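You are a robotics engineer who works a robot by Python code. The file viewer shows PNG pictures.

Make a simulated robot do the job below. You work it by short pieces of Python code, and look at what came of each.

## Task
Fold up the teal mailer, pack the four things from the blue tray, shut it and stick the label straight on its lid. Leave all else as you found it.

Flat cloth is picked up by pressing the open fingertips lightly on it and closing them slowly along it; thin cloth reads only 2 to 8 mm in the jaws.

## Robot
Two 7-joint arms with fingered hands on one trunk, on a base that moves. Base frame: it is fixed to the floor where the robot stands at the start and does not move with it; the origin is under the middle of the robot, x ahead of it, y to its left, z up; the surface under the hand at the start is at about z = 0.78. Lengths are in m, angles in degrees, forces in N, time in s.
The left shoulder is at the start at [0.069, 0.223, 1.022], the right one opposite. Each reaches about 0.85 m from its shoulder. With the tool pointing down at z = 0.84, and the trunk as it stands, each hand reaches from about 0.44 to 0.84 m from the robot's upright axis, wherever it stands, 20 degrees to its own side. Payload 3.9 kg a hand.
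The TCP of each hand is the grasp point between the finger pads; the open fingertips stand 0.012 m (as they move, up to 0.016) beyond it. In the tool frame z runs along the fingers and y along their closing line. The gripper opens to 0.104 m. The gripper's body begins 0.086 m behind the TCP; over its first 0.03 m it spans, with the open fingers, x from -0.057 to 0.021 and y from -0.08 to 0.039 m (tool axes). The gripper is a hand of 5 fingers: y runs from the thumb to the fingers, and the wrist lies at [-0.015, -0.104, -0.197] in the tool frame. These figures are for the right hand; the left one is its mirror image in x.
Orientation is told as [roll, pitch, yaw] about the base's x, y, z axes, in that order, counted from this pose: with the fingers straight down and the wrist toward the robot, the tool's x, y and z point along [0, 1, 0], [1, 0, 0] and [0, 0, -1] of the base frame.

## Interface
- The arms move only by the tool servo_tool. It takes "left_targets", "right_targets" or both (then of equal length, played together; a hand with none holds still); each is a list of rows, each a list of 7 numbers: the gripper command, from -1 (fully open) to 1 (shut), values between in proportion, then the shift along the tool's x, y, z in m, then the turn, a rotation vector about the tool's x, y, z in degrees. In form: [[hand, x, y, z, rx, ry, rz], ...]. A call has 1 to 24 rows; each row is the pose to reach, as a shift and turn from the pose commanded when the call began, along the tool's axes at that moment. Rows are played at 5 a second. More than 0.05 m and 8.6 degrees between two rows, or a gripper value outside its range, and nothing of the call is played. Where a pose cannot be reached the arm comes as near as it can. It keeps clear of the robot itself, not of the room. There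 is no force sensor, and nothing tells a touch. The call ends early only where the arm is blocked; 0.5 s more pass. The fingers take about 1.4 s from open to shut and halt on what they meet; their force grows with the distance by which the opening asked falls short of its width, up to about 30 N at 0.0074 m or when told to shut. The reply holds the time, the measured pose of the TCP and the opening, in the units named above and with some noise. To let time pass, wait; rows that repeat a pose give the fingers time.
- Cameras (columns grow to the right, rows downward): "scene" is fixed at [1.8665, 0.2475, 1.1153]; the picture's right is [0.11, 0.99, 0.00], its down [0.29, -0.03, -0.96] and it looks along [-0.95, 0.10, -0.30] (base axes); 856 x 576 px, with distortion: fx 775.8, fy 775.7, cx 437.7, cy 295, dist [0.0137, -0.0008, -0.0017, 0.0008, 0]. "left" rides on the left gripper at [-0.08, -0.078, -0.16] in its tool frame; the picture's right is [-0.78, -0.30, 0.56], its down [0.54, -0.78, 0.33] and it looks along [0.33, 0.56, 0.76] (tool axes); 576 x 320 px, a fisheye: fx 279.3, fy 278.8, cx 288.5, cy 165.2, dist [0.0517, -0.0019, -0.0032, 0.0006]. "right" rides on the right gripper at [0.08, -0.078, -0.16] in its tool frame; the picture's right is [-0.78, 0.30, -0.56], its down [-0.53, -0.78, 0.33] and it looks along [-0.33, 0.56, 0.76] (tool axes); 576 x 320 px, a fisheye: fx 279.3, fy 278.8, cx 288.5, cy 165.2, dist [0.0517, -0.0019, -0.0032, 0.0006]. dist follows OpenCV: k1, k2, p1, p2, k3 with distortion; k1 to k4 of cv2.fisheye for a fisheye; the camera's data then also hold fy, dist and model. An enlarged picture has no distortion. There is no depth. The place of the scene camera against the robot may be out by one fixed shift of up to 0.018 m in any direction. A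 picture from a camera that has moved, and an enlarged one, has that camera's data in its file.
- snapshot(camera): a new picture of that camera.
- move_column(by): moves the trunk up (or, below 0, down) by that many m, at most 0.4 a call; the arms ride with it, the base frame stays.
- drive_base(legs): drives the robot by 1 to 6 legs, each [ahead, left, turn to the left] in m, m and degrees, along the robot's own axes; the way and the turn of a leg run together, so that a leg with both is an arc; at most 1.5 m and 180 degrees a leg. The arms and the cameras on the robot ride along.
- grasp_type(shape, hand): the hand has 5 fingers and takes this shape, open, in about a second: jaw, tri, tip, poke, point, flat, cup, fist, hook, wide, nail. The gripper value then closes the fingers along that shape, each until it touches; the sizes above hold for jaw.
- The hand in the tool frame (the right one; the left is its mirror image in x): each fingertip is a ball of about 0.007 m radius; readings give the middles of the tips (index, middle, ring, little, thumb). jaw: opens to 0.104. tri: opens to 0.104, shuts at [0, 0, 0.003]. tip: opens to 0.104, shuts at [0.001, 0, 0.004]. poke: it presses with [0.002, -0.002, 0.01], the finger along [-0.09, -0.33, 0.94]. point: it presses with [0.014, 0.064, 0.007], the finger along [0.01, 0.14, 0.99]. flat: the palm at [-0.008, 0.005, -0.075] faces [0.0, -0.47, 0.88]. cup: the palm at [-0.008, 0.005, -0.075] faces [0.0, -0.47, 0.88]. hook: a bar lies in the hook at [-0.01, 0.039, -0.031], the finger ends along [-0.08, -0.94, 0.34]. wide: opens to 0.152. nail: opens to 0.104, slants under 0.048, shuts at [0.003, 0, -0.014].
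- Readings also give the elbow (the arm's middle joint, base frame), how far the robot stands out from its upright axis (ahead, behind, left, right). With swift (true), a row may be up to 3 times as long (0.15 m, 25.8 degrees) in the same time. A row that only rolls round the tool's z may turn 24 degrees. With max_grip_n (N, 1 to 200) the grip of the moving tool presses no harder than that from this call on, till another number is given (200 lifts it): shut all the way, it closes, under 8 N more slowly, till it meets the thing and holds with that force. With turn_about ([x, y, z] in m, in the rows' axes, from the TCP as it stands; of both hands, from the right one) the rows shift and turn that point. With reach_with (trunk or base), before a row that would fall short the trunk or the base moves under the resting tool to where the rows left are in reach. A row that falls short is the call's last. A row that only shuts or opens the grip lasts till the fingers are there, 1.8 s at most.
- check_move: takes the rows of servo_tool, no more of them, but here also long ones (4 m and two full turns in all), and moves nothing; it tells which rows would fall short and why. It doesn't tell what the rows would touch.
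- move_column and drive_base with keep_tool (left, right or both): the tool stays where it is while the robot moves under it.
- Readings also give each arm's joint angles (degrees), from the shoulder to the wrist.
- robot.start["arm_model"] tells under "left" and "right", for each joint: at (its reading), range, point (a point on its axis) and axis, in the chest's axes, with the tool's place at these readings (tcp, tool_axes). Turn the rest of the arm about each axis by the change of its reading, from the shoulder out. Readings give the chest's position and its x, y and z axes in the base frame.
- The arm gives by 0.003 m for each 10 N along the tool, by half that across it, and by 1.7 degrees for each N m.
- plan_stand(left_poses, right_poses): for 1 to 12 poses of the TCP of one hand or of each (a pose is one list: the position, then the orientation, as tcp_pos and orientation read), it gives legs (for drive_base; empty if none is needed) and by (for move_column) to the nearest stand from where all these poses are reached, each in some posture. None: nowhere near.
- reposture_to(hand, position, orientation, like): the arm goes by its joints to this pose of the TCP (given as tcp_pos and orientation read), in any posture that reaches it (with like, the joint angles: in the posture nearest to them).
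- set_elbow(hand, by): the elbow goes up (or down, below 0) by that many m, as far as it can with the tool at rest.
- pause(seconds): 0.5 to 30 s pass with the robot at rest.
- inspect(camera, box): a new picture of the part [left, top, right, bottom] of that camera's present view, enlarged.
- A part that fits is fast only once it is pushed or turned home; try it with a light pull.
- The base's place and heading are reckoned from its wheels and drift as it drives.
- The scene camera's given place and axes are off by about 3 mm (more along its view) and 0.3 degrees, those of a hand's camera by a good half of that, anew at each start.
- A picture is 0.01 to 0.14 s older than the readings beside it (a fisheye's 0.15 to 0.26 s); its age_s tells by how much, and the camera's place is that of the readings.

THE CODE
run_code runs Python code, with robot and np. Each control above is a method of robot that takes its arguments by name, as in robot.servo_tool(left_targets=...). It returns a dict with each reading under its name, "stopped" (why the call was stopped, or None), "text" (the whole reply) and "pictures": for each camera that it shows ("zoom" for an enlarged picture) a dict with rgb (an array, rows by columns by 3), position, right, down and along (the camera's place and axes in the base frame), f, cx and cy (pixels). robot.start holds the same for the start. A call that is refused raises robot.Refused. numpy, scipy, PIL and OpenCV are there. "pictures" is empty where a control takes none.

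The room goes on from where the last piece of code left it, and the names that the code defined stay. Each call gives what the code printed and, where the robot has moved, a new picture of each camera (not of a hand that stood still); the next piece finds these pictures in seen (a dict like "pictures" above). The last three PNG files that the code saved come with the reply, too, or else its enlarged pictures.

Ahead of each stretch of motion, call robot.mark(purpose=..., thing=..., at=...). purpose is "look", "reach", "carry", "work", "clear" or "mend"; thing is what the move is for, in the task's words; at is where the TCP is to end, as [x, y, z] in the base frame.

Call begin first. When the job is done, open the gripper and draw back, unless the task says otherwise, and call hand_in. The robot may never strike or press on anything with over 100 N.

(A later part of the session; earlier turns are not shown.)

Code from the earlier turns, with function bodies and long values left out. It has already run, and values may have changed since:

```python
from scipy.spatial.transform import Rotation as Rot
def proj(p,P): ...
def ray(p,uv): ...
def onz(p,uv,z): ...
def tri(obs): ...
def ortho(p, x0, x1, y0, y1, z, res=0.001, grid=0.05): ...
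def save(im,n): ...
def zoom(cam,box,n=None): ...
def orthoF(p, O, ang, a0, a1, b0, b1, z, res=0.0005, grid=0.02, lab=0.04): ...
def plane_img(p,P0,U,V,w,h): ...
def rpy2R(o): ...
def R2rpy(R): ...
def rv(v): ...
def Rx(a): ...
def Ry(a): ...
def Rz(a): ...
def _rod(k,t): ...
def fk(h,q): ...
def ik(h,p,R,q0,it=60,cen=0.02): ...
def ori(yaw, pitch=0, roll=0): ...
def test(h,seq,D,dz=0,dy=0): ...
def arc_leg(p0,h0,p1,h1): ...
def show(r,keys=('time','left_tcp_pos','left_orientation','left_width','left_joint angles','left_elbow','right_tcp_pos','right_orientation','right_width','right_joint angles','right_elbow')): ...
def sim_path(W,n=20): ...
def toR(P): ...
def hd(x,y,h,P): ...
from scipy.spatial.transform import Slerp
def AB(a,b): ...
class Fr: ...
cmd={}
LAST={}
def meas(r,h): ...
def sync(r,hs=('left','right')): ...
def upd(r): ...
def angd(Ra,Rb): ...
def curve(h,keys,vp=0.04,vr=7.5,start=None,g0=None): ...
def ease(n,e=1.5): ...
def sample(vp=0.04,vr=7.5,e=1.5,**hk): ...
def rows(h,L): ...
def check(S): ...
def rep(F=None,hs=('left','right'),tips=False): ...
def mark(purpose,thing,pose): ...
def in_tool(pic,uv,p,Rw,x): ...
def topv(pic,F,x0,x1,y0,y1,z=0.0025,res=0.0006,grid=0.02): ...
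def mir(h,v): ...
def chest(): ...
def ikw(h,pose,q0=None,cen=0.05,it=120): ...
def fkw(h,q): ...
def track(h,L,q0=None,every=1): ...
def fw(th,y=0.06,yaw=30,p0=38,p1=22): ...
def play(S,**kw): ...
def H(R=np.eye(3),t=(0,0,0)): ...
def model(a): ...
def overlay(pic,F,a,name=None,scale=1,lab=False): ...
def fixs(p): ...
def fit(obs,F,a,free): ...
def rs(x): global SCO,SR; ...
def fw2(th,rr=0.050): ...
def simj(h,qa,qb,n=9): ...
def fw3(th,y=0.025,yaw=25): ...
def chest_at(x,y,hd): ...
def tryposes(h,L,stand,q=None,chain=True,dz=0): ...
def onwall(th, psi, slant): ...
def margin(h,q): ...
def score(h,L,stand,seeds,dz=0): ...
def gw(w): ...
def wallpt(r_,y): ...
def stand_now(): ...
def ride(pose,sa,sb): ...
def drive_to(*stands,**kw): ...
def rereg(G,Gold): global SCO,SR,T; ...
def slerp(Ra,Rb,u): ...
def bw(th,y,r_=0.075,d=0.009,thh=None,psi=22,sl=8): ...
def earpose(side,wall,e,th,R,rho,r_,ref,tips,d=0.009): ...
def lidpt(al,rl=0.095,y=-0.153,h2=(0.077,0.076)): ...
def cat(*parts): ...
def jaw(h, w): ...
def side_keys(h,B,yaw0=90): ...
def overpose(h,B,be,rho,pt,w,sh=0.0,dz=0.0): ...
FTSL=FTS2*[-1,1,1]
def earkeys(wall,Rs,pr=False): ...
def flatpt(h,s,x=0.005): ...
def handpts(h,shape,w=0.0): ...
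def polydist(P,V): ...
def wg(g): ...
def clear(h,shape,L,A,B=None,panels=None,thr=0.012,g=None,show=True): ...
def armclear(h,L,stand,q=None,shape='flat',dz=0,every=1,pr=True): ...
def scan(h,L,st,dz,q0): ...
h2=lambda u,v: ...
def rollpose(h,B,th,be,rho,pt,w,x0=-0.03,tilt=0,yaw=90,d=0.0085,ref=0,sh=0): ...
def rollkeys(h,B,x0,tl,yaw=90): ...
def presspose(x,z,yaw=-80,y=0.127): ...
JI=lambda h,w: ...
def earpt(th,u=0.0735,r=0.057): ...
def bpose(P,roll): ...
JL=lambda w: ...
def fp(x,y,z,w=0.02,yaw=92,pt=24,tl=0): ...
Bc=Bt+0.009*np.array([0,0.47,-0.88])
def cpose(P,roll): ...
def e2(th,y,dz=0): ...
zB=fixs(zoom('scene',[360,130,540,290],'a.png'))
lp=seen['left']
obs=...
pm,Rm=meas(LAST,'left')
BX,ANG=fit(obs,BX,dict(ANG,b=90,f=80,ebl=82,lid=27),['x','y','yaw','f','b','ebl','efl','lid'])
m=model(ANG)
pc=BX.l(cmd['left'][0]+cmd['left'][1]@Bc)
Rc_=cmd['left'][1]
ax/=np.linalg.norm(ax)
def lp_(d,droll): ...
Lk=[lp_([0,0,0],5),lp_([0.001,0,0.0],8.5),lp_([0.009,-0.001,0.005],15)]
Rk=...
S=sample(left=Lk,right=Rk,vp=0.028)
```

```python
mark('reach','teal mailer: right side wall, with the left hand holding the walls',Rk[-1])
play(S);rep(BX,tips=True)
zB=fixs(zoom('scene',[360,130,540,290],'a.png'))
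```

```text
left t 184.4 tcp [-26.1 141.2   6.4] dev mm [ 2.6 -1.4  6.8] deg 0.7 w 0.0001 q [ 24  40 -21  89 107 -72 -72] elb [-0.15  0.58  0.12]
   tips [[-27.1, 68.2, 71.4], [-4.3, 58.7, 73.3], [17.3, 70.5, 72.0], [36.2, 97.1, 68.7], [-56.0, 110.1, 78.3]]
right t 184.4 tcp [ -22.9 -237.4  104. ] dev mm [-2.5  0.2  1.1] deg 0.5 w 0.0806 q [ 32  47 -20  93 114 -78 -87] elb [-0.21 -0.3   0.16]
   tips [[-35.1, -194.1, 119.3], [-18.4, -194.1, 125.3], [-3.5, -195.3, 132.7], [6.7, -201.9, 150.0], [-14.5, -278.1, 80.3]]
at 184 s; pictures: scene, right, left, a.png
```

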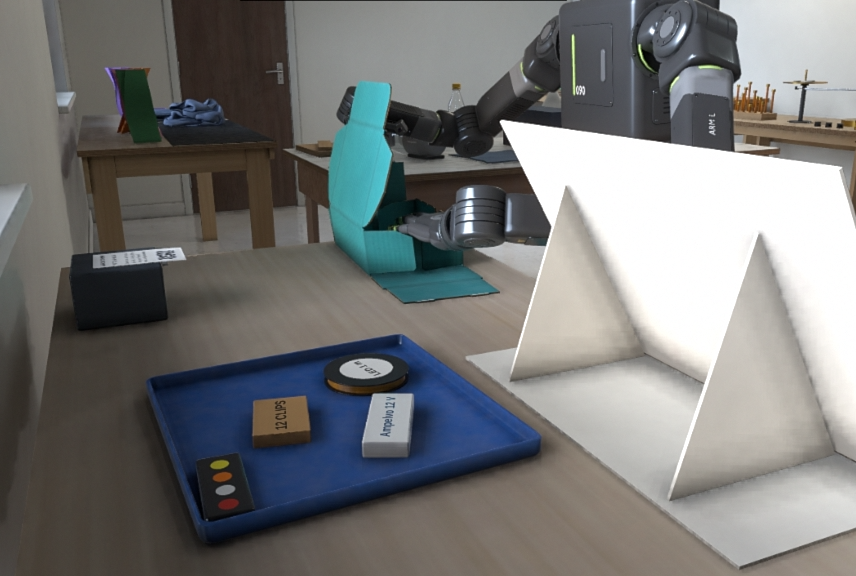

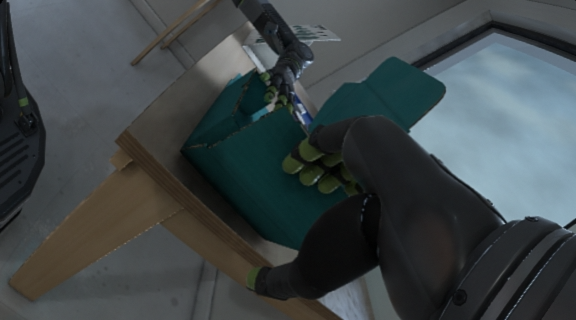

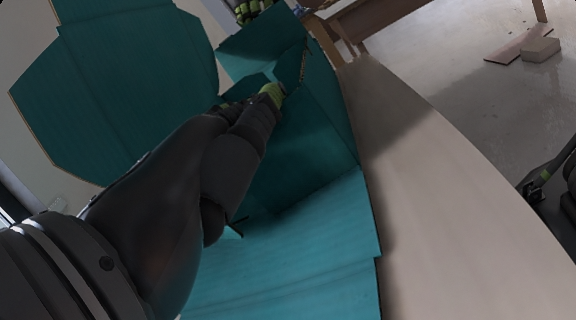

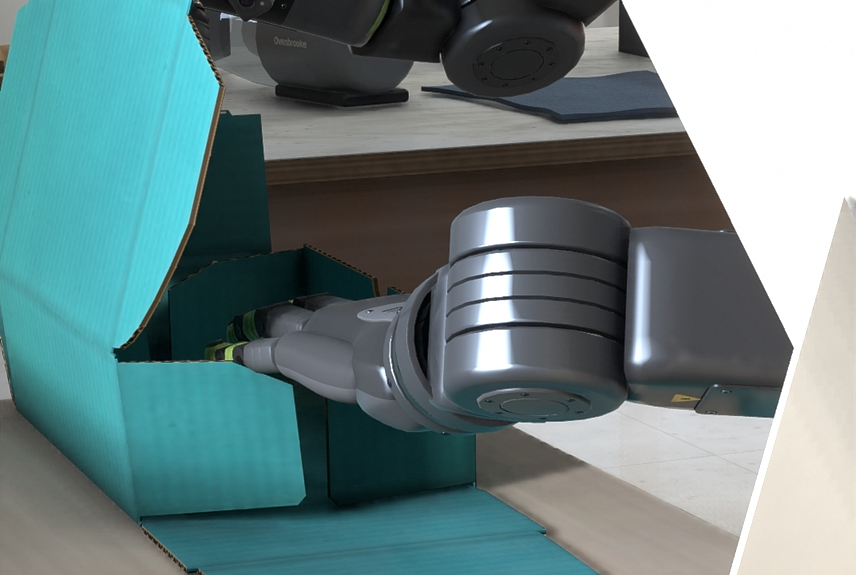

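```python
lp=seen['left'];rp=seen['right']
obs=[(zB,(475,486),'f',0),(zB,(114,351),'b',2),(zB,(140,520),'b',3),(zB,(293,384),'ebl',2),(zB,(223,86),'dl',4),(zB,(305,245),'f',2),(zB,(329,505),'efl',1),(zB,(17,408),'b',0),(zB,(260,115),'ir',1),(zB,(215,262),'efr',3),(lp,(306,37),'f',2),(lp,(360,167),'f',0),(lp,(9,92),'dl',4),(lp,(381,257),'sl',2),(lp,(215,47),'ir',2),(rp,(181,151),'sr',0),(zB,(547,533),'sl',2)]
BX,ANG=fit(obs,BX,dict(ANG,b=82,f=89),['x','y','yaw','f','b','ebl','efl','lid','sr','efr'])
overlay(zB,BX,ANG,'a.png',1.4);overlay(rp,BX,ANG,'b.png',2)
RK=rollkeys('right',BX,-0.025,12)
for th,be,k in RK: print(th,be,round(wg(k[2]),3),clear('right','jaw',[k],dict(ANG,sr=th,rr=be/2,ir=be/2,efr=90,ebr=90),thr=0.008,show=False)[0])
```

```text
fit {'x': -0.2, 'y': -2.2, 'yaw': -0.5, 'f': 3.2, 'b': 1.9, 'ebl': -5.2, 'efl': 2.1, 'lid': -0.7, 'sr': -0.6, 'efr': 13.5} -> {'f': 92.2, 'b': 83.9, 'ebl': 63.7, 'efl': 82.6, 'lid': 21.2, 'sr': 46.7, 'efr': 98.5} T [0.1427 0.1522] -2.9 res [-0.8  1.   1.3  1.8 -0.2  0.2 -0.4 -0.2  0.4  0.5 -1.2 -1.6 -0.7  1.3
  0.6 -1.6  1.1 -0.3 -0.7  1.9  2.1 -5.   0.3 -0.7 -0.2  1.1 -0.6 -2.1
 -0.7  7.6 -1.4 -3.1 -1.8 -0.5]
60 42 0.08 ['ir-fing 1']
75 45 0.079 ['ir-fing 1']
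90 48 0.078 ['ir-fing 1']
90 65 0.071 ['ir-fing 1']
90 85 0.058 ['efr-thumb 6', 'sr-thumb 2', 'rr-thumb 4', 'ir-fing 1']
90 100 0.057 ['efr-thumb 4', 'sr-thumb 2', 'ir-fing 1']
90 115 0.053 ['efr-thumb 3', 'sr-thumb 2', 'ir-fing 1']
90 130 0.046 ['efr-thumb 3', 'sr-thumb 2', 'ir-fing 1']
90 145 0.037 ['efr-thumb 3', 'sr-thumb 2', 'ir-fing 0']
90 160 0.027 ['efr-thumb 3', 'sr-thumb 2', 'ir-fing 0']
90 172 0.017 ['efr-thumb 3', 'sr-thumb 2', 'ir-fing 0']
at 184 s; pictures: a.png, b.png
```

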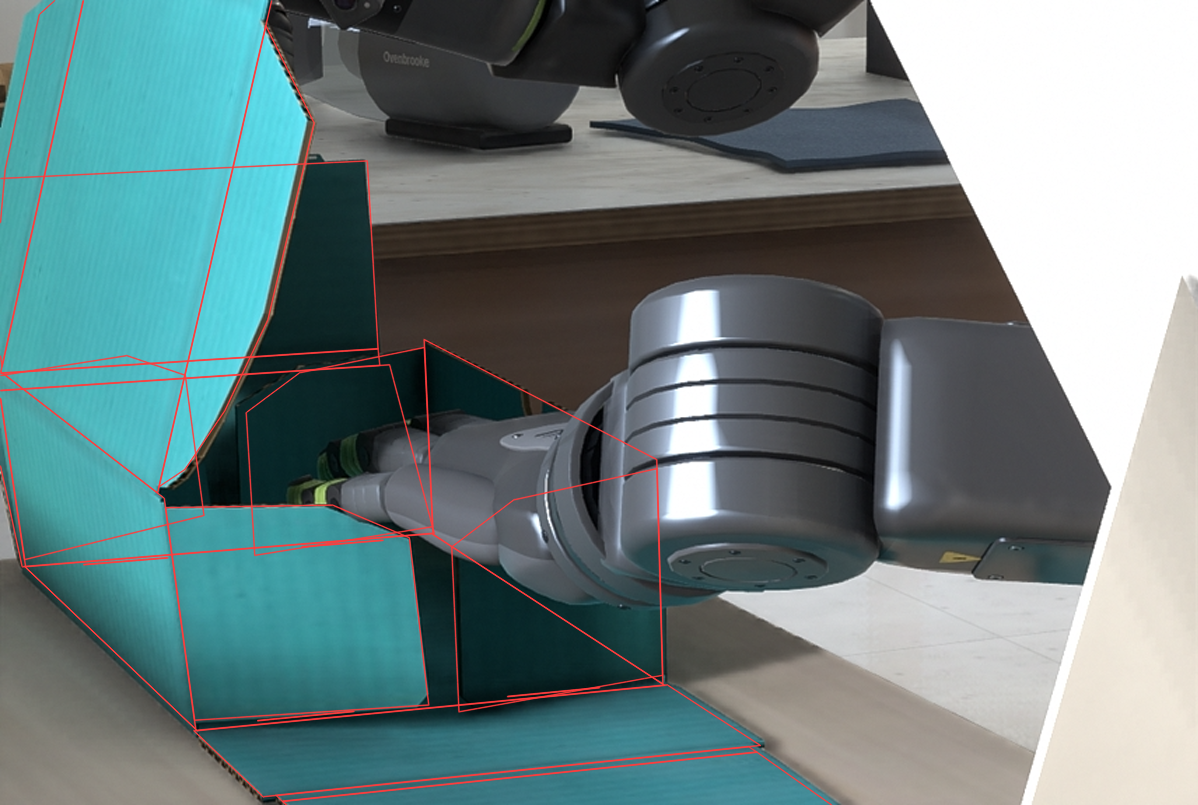

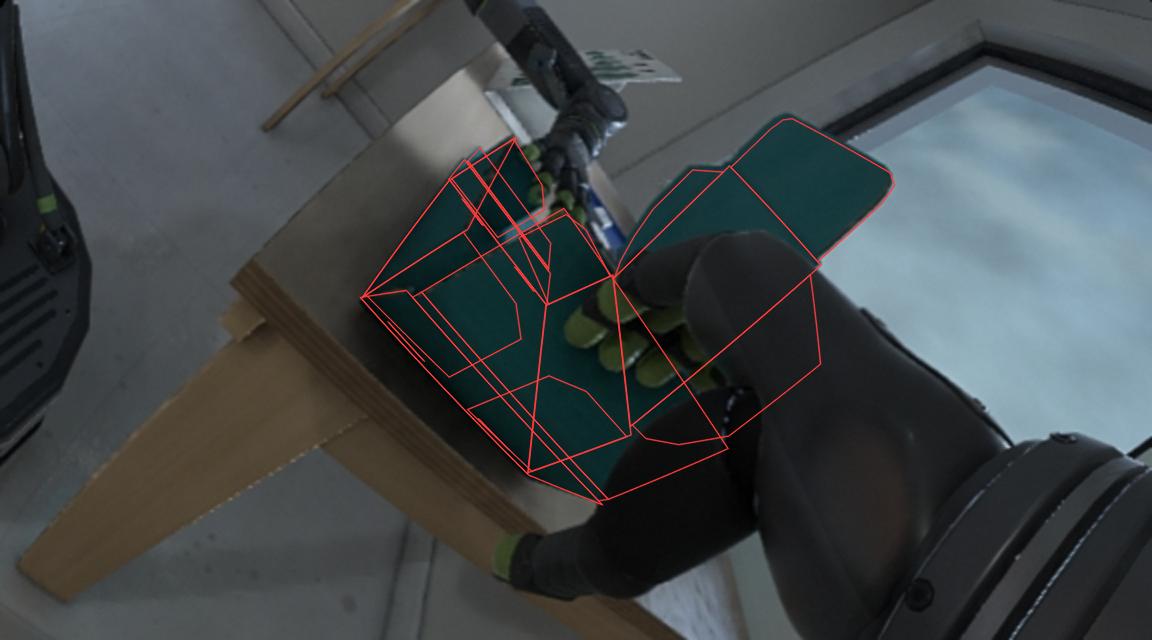

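```python
S=sample(right=[k for _,_,k in RK[:7]],vp=0.018,vr=5);print(len(S['right']));check(S)
mark('work','teal mailer: roll the right wall over the ears',RK[6][2])
play(S);rep(BX,tips=True)
zB=fixs(zoom('scene',[360,130,540,290],'a.png'));zl=zoom('left',[190,0,370,130],'b.png')
```

```text
11
check(11 rows): every row is in reach
left t 187.2 tcp [-26.9 143.    6. ] dev mm [ 2.8 -1.5  6.4] deg 1.0 w 0.0001 q [ 24  40 -21  89 106 -72 -71] elb [-0.15  0.58  0.12]
   tips [[-27.1, 70.9, 71.6], [-3.7, 60.9, 72.8], [17.8, 72.9, 71.2], [37.6, 99.4, 69.0], [-62.4, 113.0, 77.7]]
right t 187.2 tcp [-20.9 -96.4  65.7] dev mm [-2.7  0.4  1.6] deg 0.4 w 0.0551 q [ 43  36 -41 102  87 -68 -57] elb [-0.15 -0.25  0.15]
   tips [[-27.4, -60.7, 70.1], [-11.0, -61.5, 72.9], [4.5, -62.8, 78.0], [17.2, -64.1, 93.6], [-18.9, -129.0, 54.8]]
at 188 s; pictures: scene, right, a.png, b.png
```

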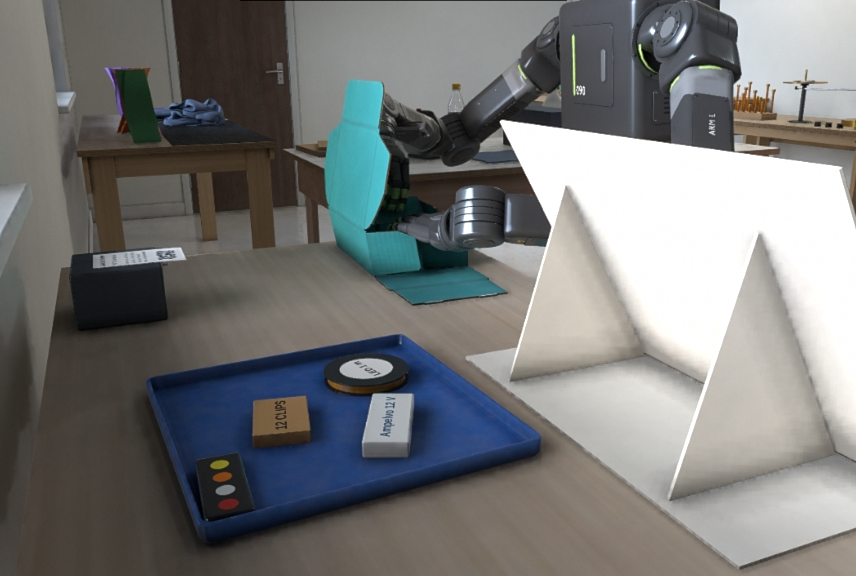

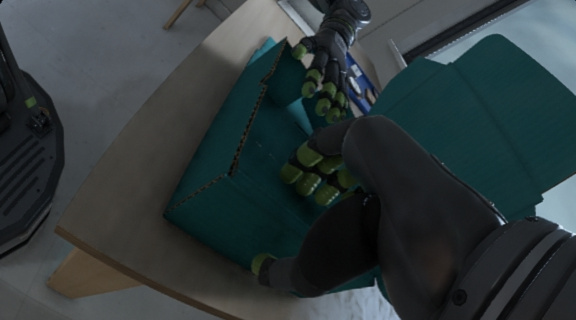

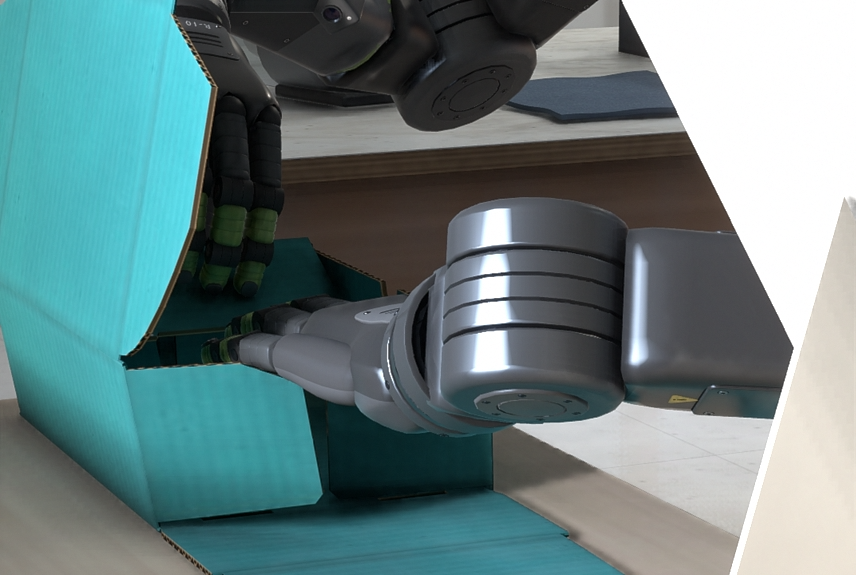

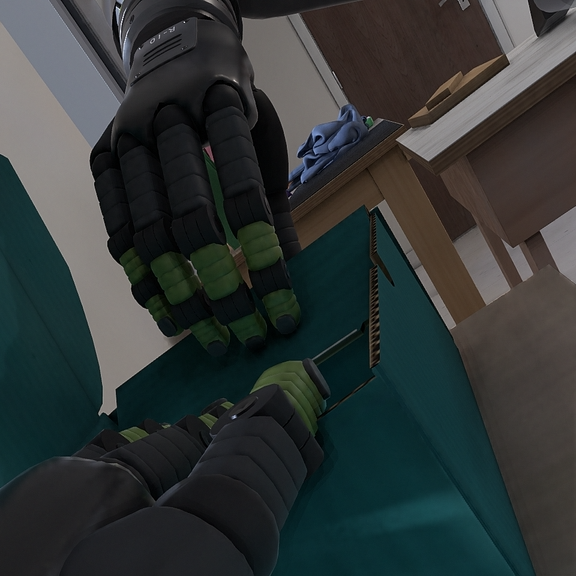

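```python
lp=robot.snapshot(camera='left')['pictures']['left'];rp=seen['right']
obs=[(zB,(494,491),'f',0),(zB,(122,359),'b',2),(zB,(158,528),'b',3),(zB,(305,391),'ebl',2),(zB,(216,87),'dl',4),(zB,(328,497),'efl',1),(zB,(20,413),'b',0),(zB,(570,537),'sl',2),(zB,(203,519),'slotlb',1),(zB,(380,499),'slotlf',1),(zB,(444,493),'slotlf',0),(zB,(190,332),'ir',(1,2)),(zB,(309,238),'rr',1),
 (rp,(164,216),'sr',0),(rp,(230,175),'f',2),(rp,(286,37),'f',1),(rp,(268,36),'il',2),(zl,(364,206),'rr',1)]
BX,ANG=fit(obs,BX,dict(ANG,sr=90,rr=70,ir=45,efr=90,ebr=90),['x','y','yaw','f','b','ebl','efl','lid','sr','ir'])
overlay(zB,BX,ANG,'a.png',1.4);overlay(rp,BX,ANG,'b.png',2);overlay(zl,BX,ANG,'c.png',1.5);rep(BX,tips=True)
```

```text
fit {'x': -1.7, 'y': 9.9, 'yaw': 2.1, 'f': -1.3, 'b': -3.8, 'ebl': -9.4, 'efl': 18.2, 'lid': -1.2, 'sr': 2.9, 'ir': -4.7} -> {'f': 90.9, 'b': 80.1, 'ebl': 54.3, 'efl': 100.7, 'lid': 20.0, 'sr': 92.9, 'ir': 40.3} T [0.1415 0.1622] -0.8 res [-1.4 -0.2  2.5  1.7  1.2 -0.6 -1.4 -1.1 -0.   0.2  1.1 -0.8 -0.5 -1.2
 -0.8 -1.3  0.6  0.4  0.5  0.8  1.   0.3 -0.  -0.6  1.3  0.2 -1.  -0.4
  0.7  0.4  0.6  1.   1.6 -0.6 -0.5]
left t 187.2 tcp [-20.2 133.9   6. ] dev mm [ 2.8 -1.6  6.4] deg 1.0 w 0.0001 q [ 24  40 -21  89 106 -72 -71] elb [-0.15  0.58  0.12]
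   tips [[-23.1, 61.8, 71.6], [-0.1, 51.0, 72.8], [21.9, 62.2, 71.2], [42.6, 88.0, 69.0], [-56.8, 105.2, 77.7]]
right t 187.2 tcp [ -23.1 -105.5   65.7] dev mm [-2.6  0.5  1.6] deg 0.4 w 0.0551 q [ 43  36 -41 102  87 -68 -57] elb [-0.15 -0.25  0.15]
   tips [[-28.3, -69.7, 70.1], [-11.9, -71.1, 72.9], [3.5, -73.0, 78.0], [16.2, -74.7, 93.6], [-22.3, -138.2, 54.8]]
at 188 s; pictures: a.png, b.png, c.png
```

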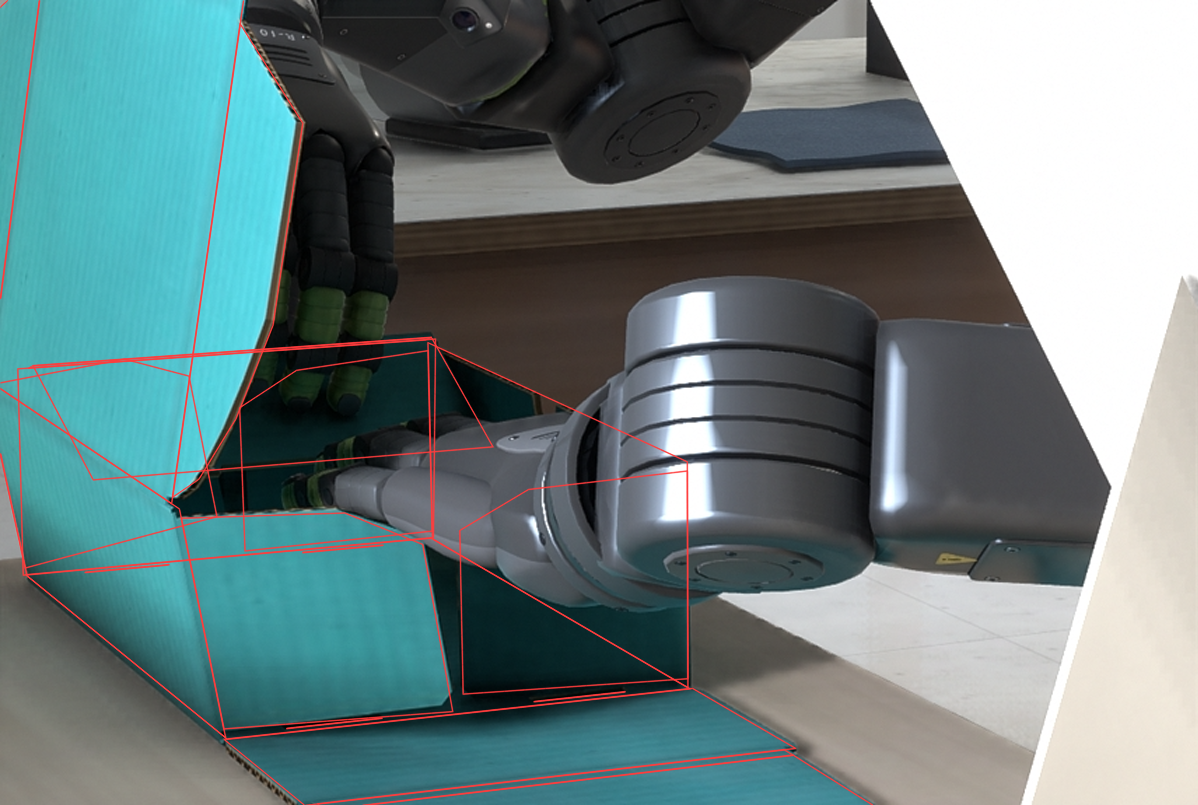

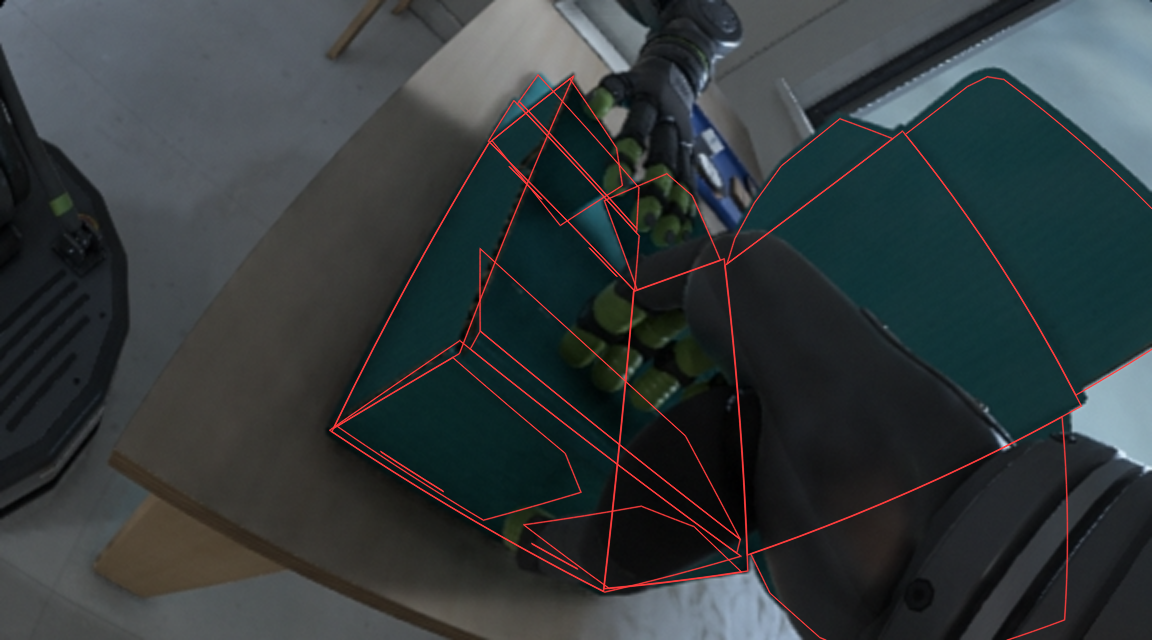

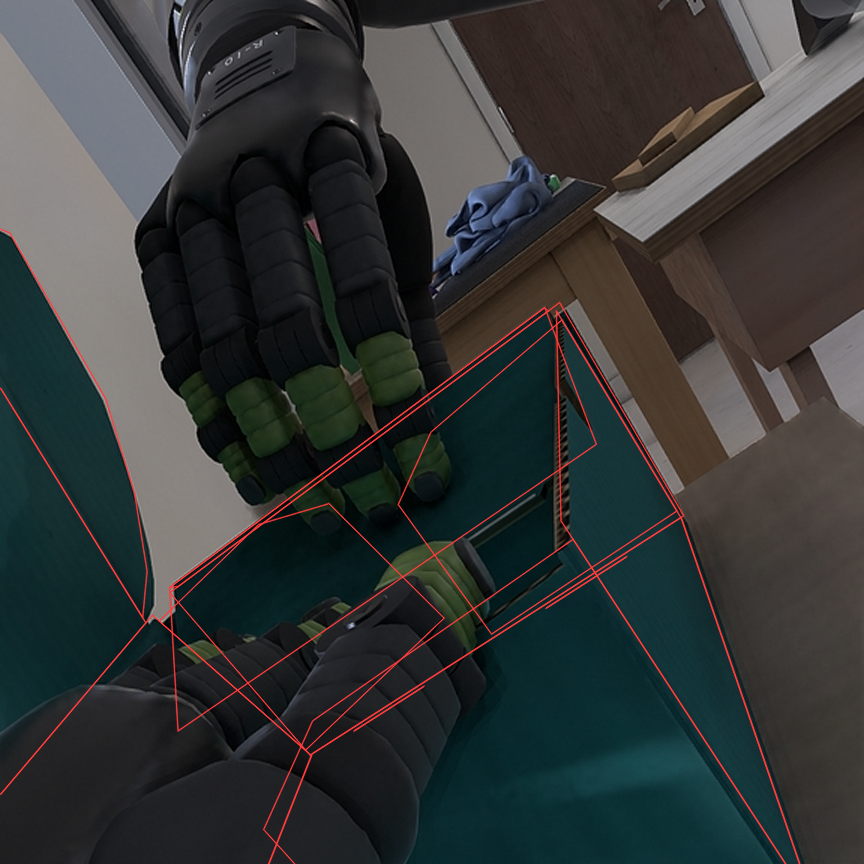

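```python
RK=rollkeys('right',BX,-0.018,10)
PIN=(*BX.pose([-0.012,-0.11525,0.030],Ry(-3)@ori(90,0),[0,0,0.003]),gw(0.009))
S=cat(dict(right=[k for _,_,k in RK[7:]]+[PIN],vp=0.012,vr=4),dict(right=[(PIN[0],PIN[1],1.0)]))
print(len(S['right']));check(S);clear('right','jaw',S['right'],ANG,thr=0.006,panels=['lid','dr','f','b','base'])
mark('work','teal mailer: press the right inner wall out against the ears',PIN)
play(S);rep(BX,tips=True)
zB=fixs(zoom('scene',[360,130,540,290],'a.png'));zl=zoom('left',[190,20,370,150],'b.png')
```

```text
7
check(7 rows): every row is in reach
left t 194.6 tcp [-22.6 136.1   6.7] dev mm [0.4 0.6 7.1] deg 0.7 w 0.0001 q [ 24  40 -21  89 106 -72 -72] elb [-0.15  0.58  0.12]
   tips [[-25.3, 63.5, 74.2], [-3.2, 53.0, 73.6], [18.8, 64.2, 72.3], [39.6, 90.0, 70.2], [-52.8, 105.9, 78.7]]
right t 194.6 tcp [ -15.2 -106.8   49.4] dev mm [-3.   8.5 16.4] deg 3.0 w 0.0505 q [ 52  31 -48  95  83 -78 -51] elb [-0.11 -0.23  0.17]
   tips [[-21.0, -69.3, 47.8], [-4.0, -68.5, 48.1], [13.1, -74.5, 53.7], [26.2, -76.2, 65.3], [-14.2, -133.3, 45.4]]
at 195 s; pictures: scene, right, a.png, b.png
```

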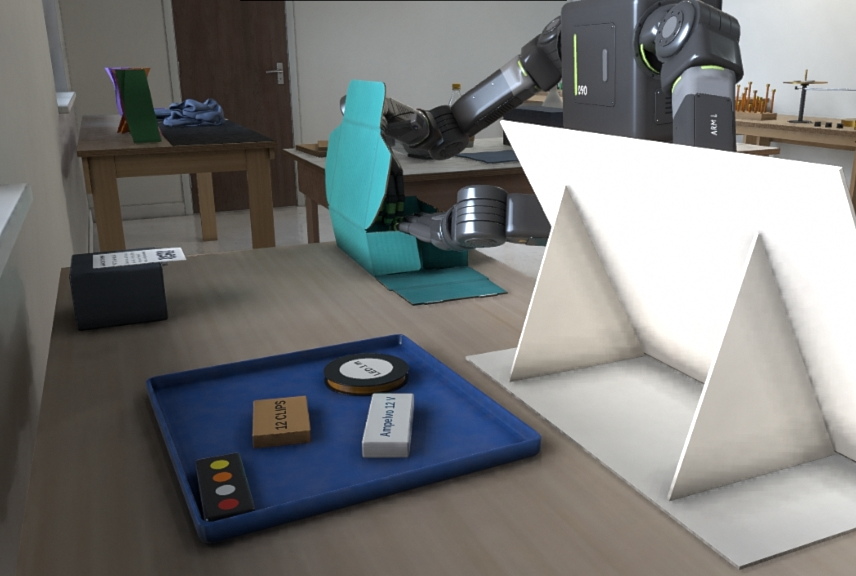

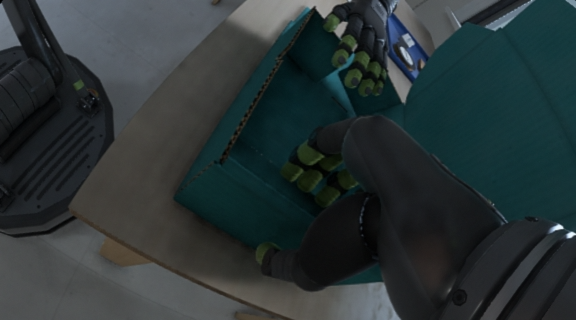

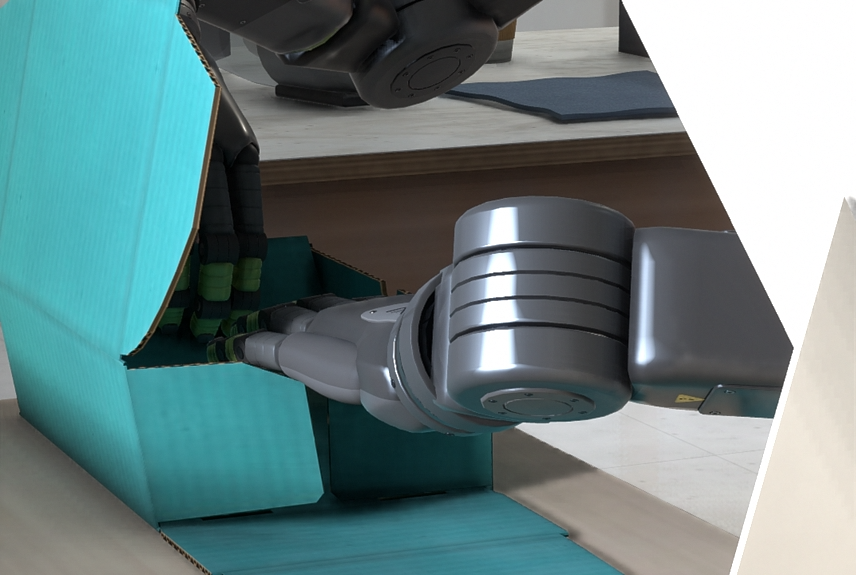

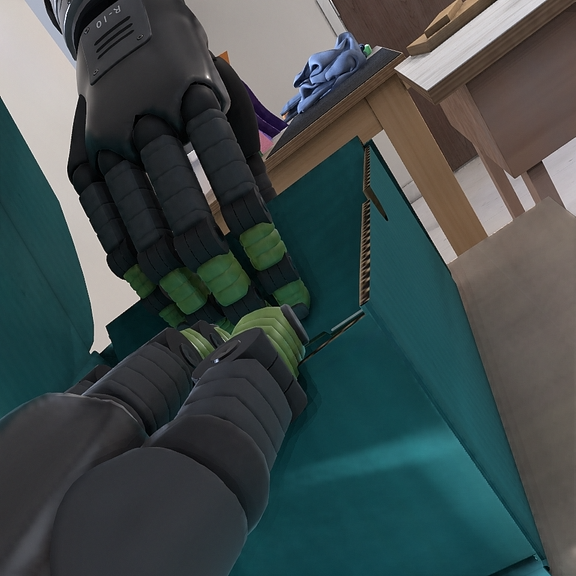

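```python
zr=zoom('right',[165,105,285,225],'a.png')
zl2=zoom('left',[200,50,320,170],'b.png')
zC=fixs(zoom('scene',[375,185,445,250],'c.png'))
```

```text
at 198 s; pictures: a.png, b.png, c.png
```

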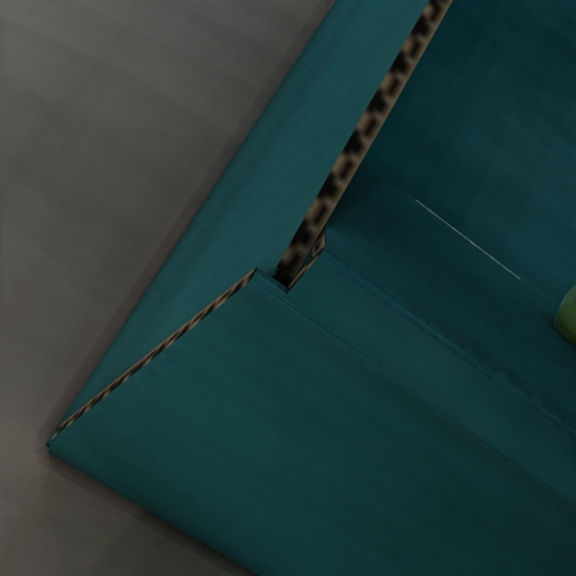

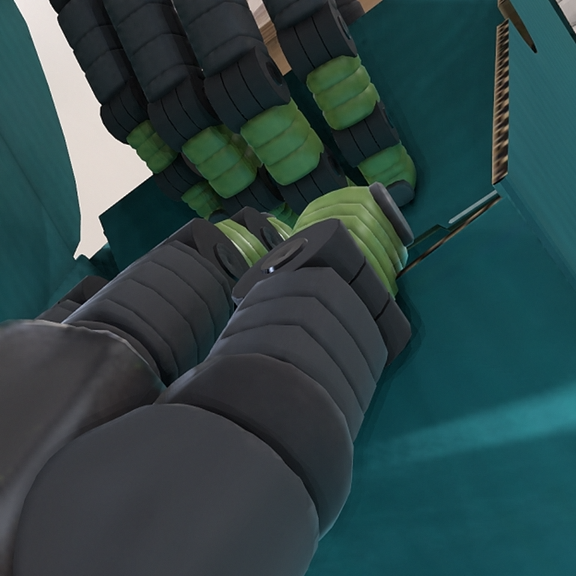

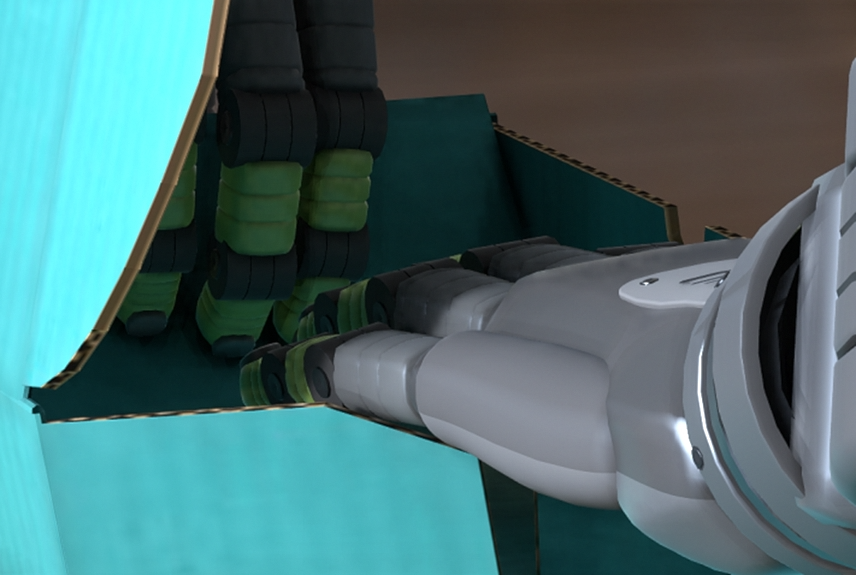

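```python
rp0=seen['right'];zr0=zr;zC0=zC;zl0=zl2
pm,Rm=meas(LAST,'right');pc_,Rc2=cmd['right']
k=(pm*0.9+pc_*0.1,Slerp([0,1],Rot.from_matrix([Rm,Rc2]))(0.15).as_matrix(),gw(0.051))
mark('mend','teal mailer: ease off the stuck inner wall',k)
S={'right':[k,k]};play(S);rep(BX,tips=True)
zr=zoom('right',[165,105,285,225],'a.png');zl2=zoom('left',[200,50,320,170],'b.png');zC=fixs(zoom('scene',[375,185,445,250],'c.png'))
```

```text
left t 199.3 tcp [-22.2 135.9   5.6] dev mm [0.8 0.5 6. ] deg 0.8 w 0.0001 q [ 24  40 -21  89 106 -72 -72] elb [-0.15  0.58  0.12]
   tips [[-25.2, 63.5, 73.2], [-3.1, 53.0, 72.7], [18.9, 64.1, 71.3], [39.8, 89.8, 69.2], [-52.1, 106.3, 76.5]]
right t 199.3 tcp [ -17.4 -106.9   50.9] dev mm [-2.5  0.7  3.1] deg 0.8 w 0.0532 q [ 51  31 -48  96  82 -78 -50] elb [-0.11 -0.24  0.16]
   tips [[-21.9, -72.2, 48.7], [-7.2, -72.5, 49.7], [9.6, -73.2, 53.8], [24.2, -72.7, 68.1], [-16.9, -139.6, 46.5]]
at 199 s; pictures: scene, a.png, b.png, c.png
```

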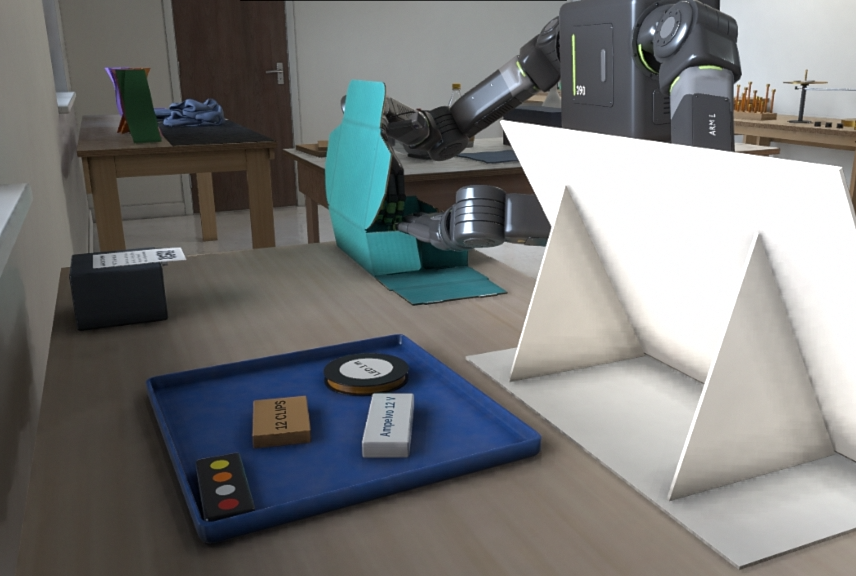

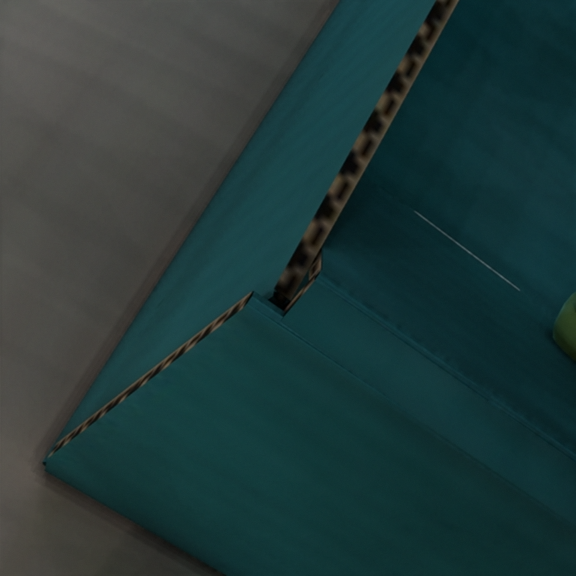

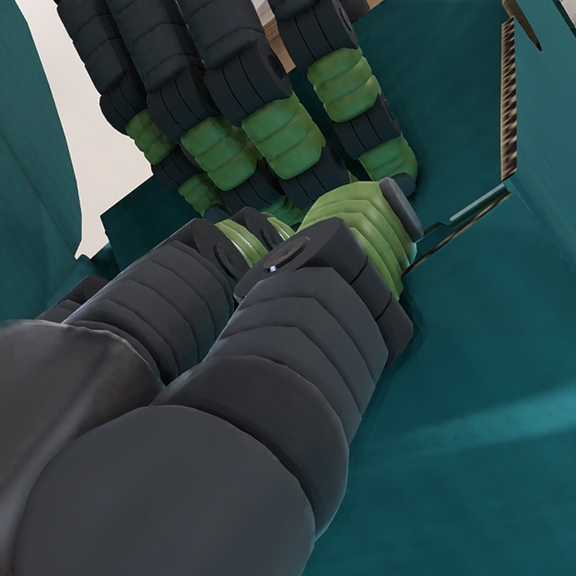

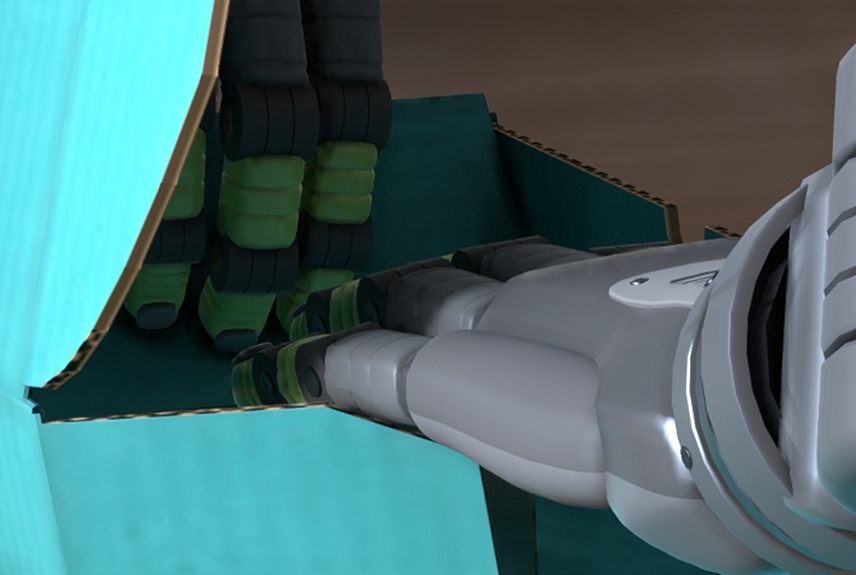

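```python
obs=[(zr,(252,292),'sr',1),(zr,(46,463),'sr',0),(zr,(284,316),'rr',0),(zr,(320,276),'rr',1),(zr,(467,250),'ir',(1,2)),(zC,(487,98),'rr',1),(zl2,(100,216),'rr',2),(zl2,(430,234),'ir',(1,2)),(zr,(278,300),'f',2),(zr,(450,5),'f',(1,2)),(zC,(497,128),'f',2),(zC,(28,390),'b',2)]
_,A_=fit(obs,BX,dict(ANG,sr=91,rr=62,ir=75),['x','y','yaw','sr','rr','ir','f','b'])
overlay(zr,_,A_,'a.png',1.5);overlay(zl2,_,A_,'b.png',1.5);overlay(zC,_,A_,'c.png',1.3)
m=model(A_)
for k in ('sr','rr','ir','ebr','efr'): print(k,(m[k]*1000).round(1).tolist())
```

```text
fit {'x': 2.0, 'y': -2.7, 'yaw': -1.5, 'sr': -0.8, 'rr': 14.8, 'ir': -19.4, 'f': -0.7, 'b': 3.1} -> {'sr': 90.2, 'rr': 76.8, 'ir': 55.6, 'f': 90.1, 'b': 83.2} T [0.1435 0.1595] -2.2 res [ 1.2  0.   0.2 -0.7  0.9 -0.4  0.2 -0.9  1.  -0.8  1.4  1.5 -0.6  1.8
 -0.9 -0.5  0.6 -1.9 -2.8  0.3  1.6]
sr [[-80.0, -118.5, 1.2], [-80.0, -118.2, 77.9], [80.0, -118.2, 77.9], [80.0, -118.5, 1.2]]
rr [[-76.0, -118.2, 77.9], [-76.0, -111.9, 79.4], [76.0, -111.9, 79.4], [76.0, -118.2, 77.9]]
ir [[-76.0, -111.9, 79.4], [-74.0, -58.6, 30.5], [74.0, -58.6, 30.5], [76.0, -111.9, 79.4]]
ebr [[79.4, -117.0, 4.2], [5.4, -117.0, 13.0], [11.7, -117.0, 66.6], [35.5, -117.0, 75.9], [87.5, -117.0, 72.7]]
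efr [[-79.0, -117.0, 4.2], [-4.5, -117.0, 4.1], [-4.4, -117.0, 58.1], [-26.9, -117.0, 70.1], [-78.9, -117.0, 73.2]]
at 199 s; pictures: a.png, b.png, c.png
```

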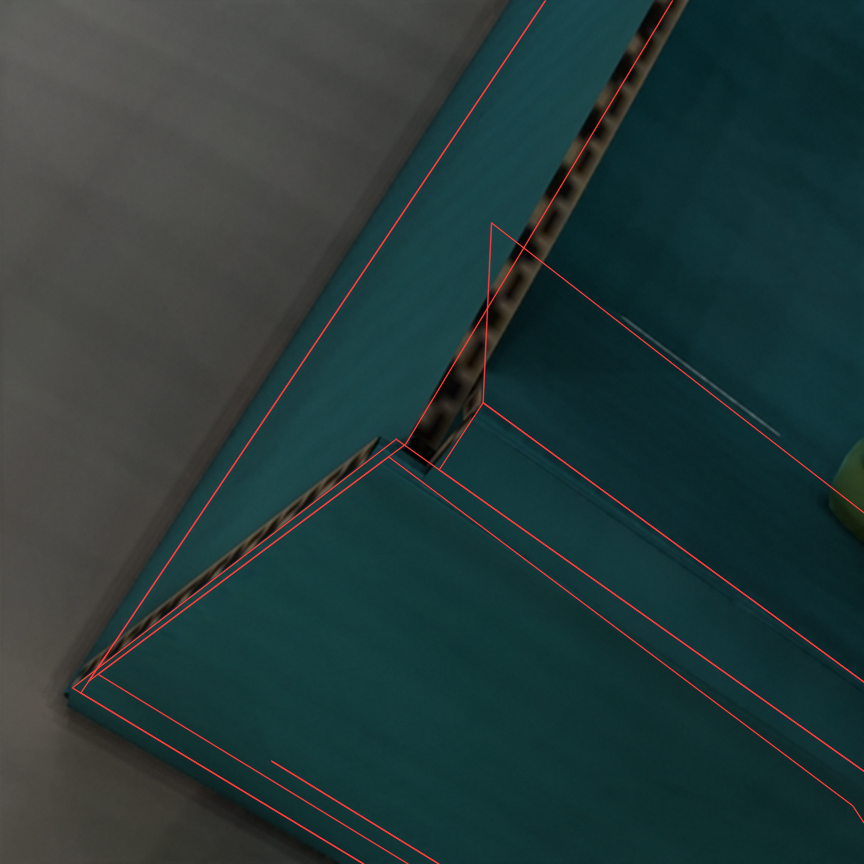

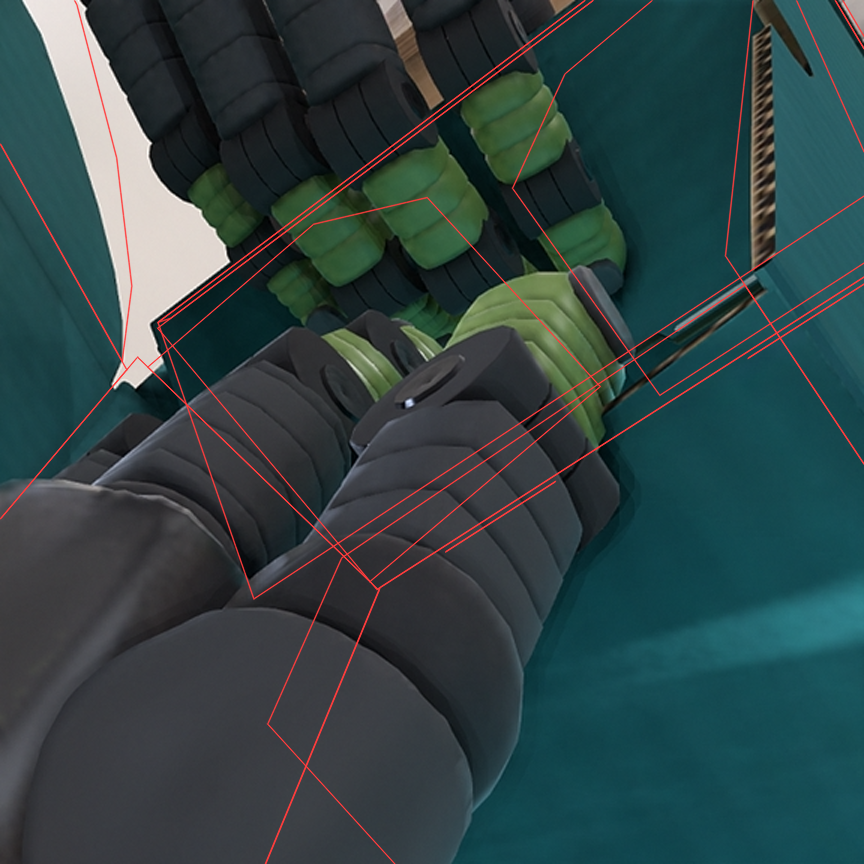

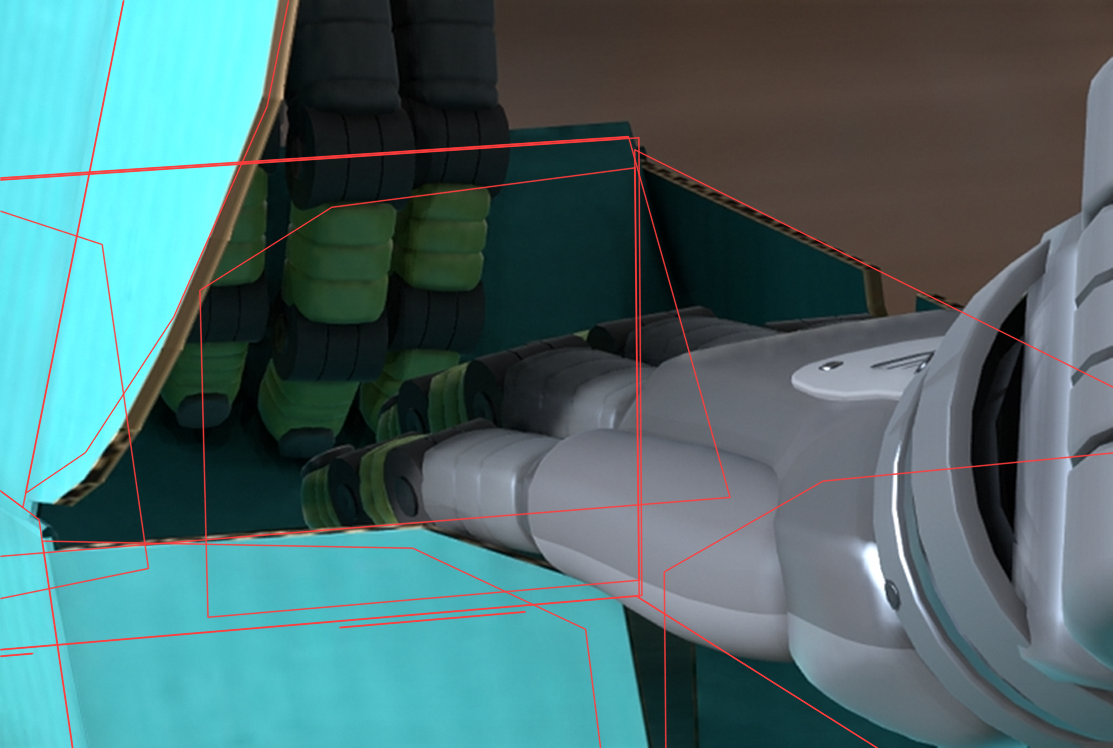

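```python
zr=zoom('right',[280,0,410,130],'a.png');zB=fixs(zoom('scene',[360,130,540,290]));zl=zoom('left',[170,60,400,290],'b.png')
obs=[(zB,(494,491),'f',0),(zB,(122,359),'b',2),(zB,(158,528),'b',3),(zB,(305,391),'ebl',2),(zB,(221,87),'dl',4),(zB,(328,497),'efl',1),(zB,(20,413),'b',0),(zB,(570,537),'sl',2),(zB,(203,519),'slotlb',1),(zB,(380,499),'slotlf',1),(zB,(444,493),'slotlf',0)]
overlay(zr,BX,ANG,'c.png',1.5)
```

```text
at 199 s; pictures: a.png, b.png, c.png
```

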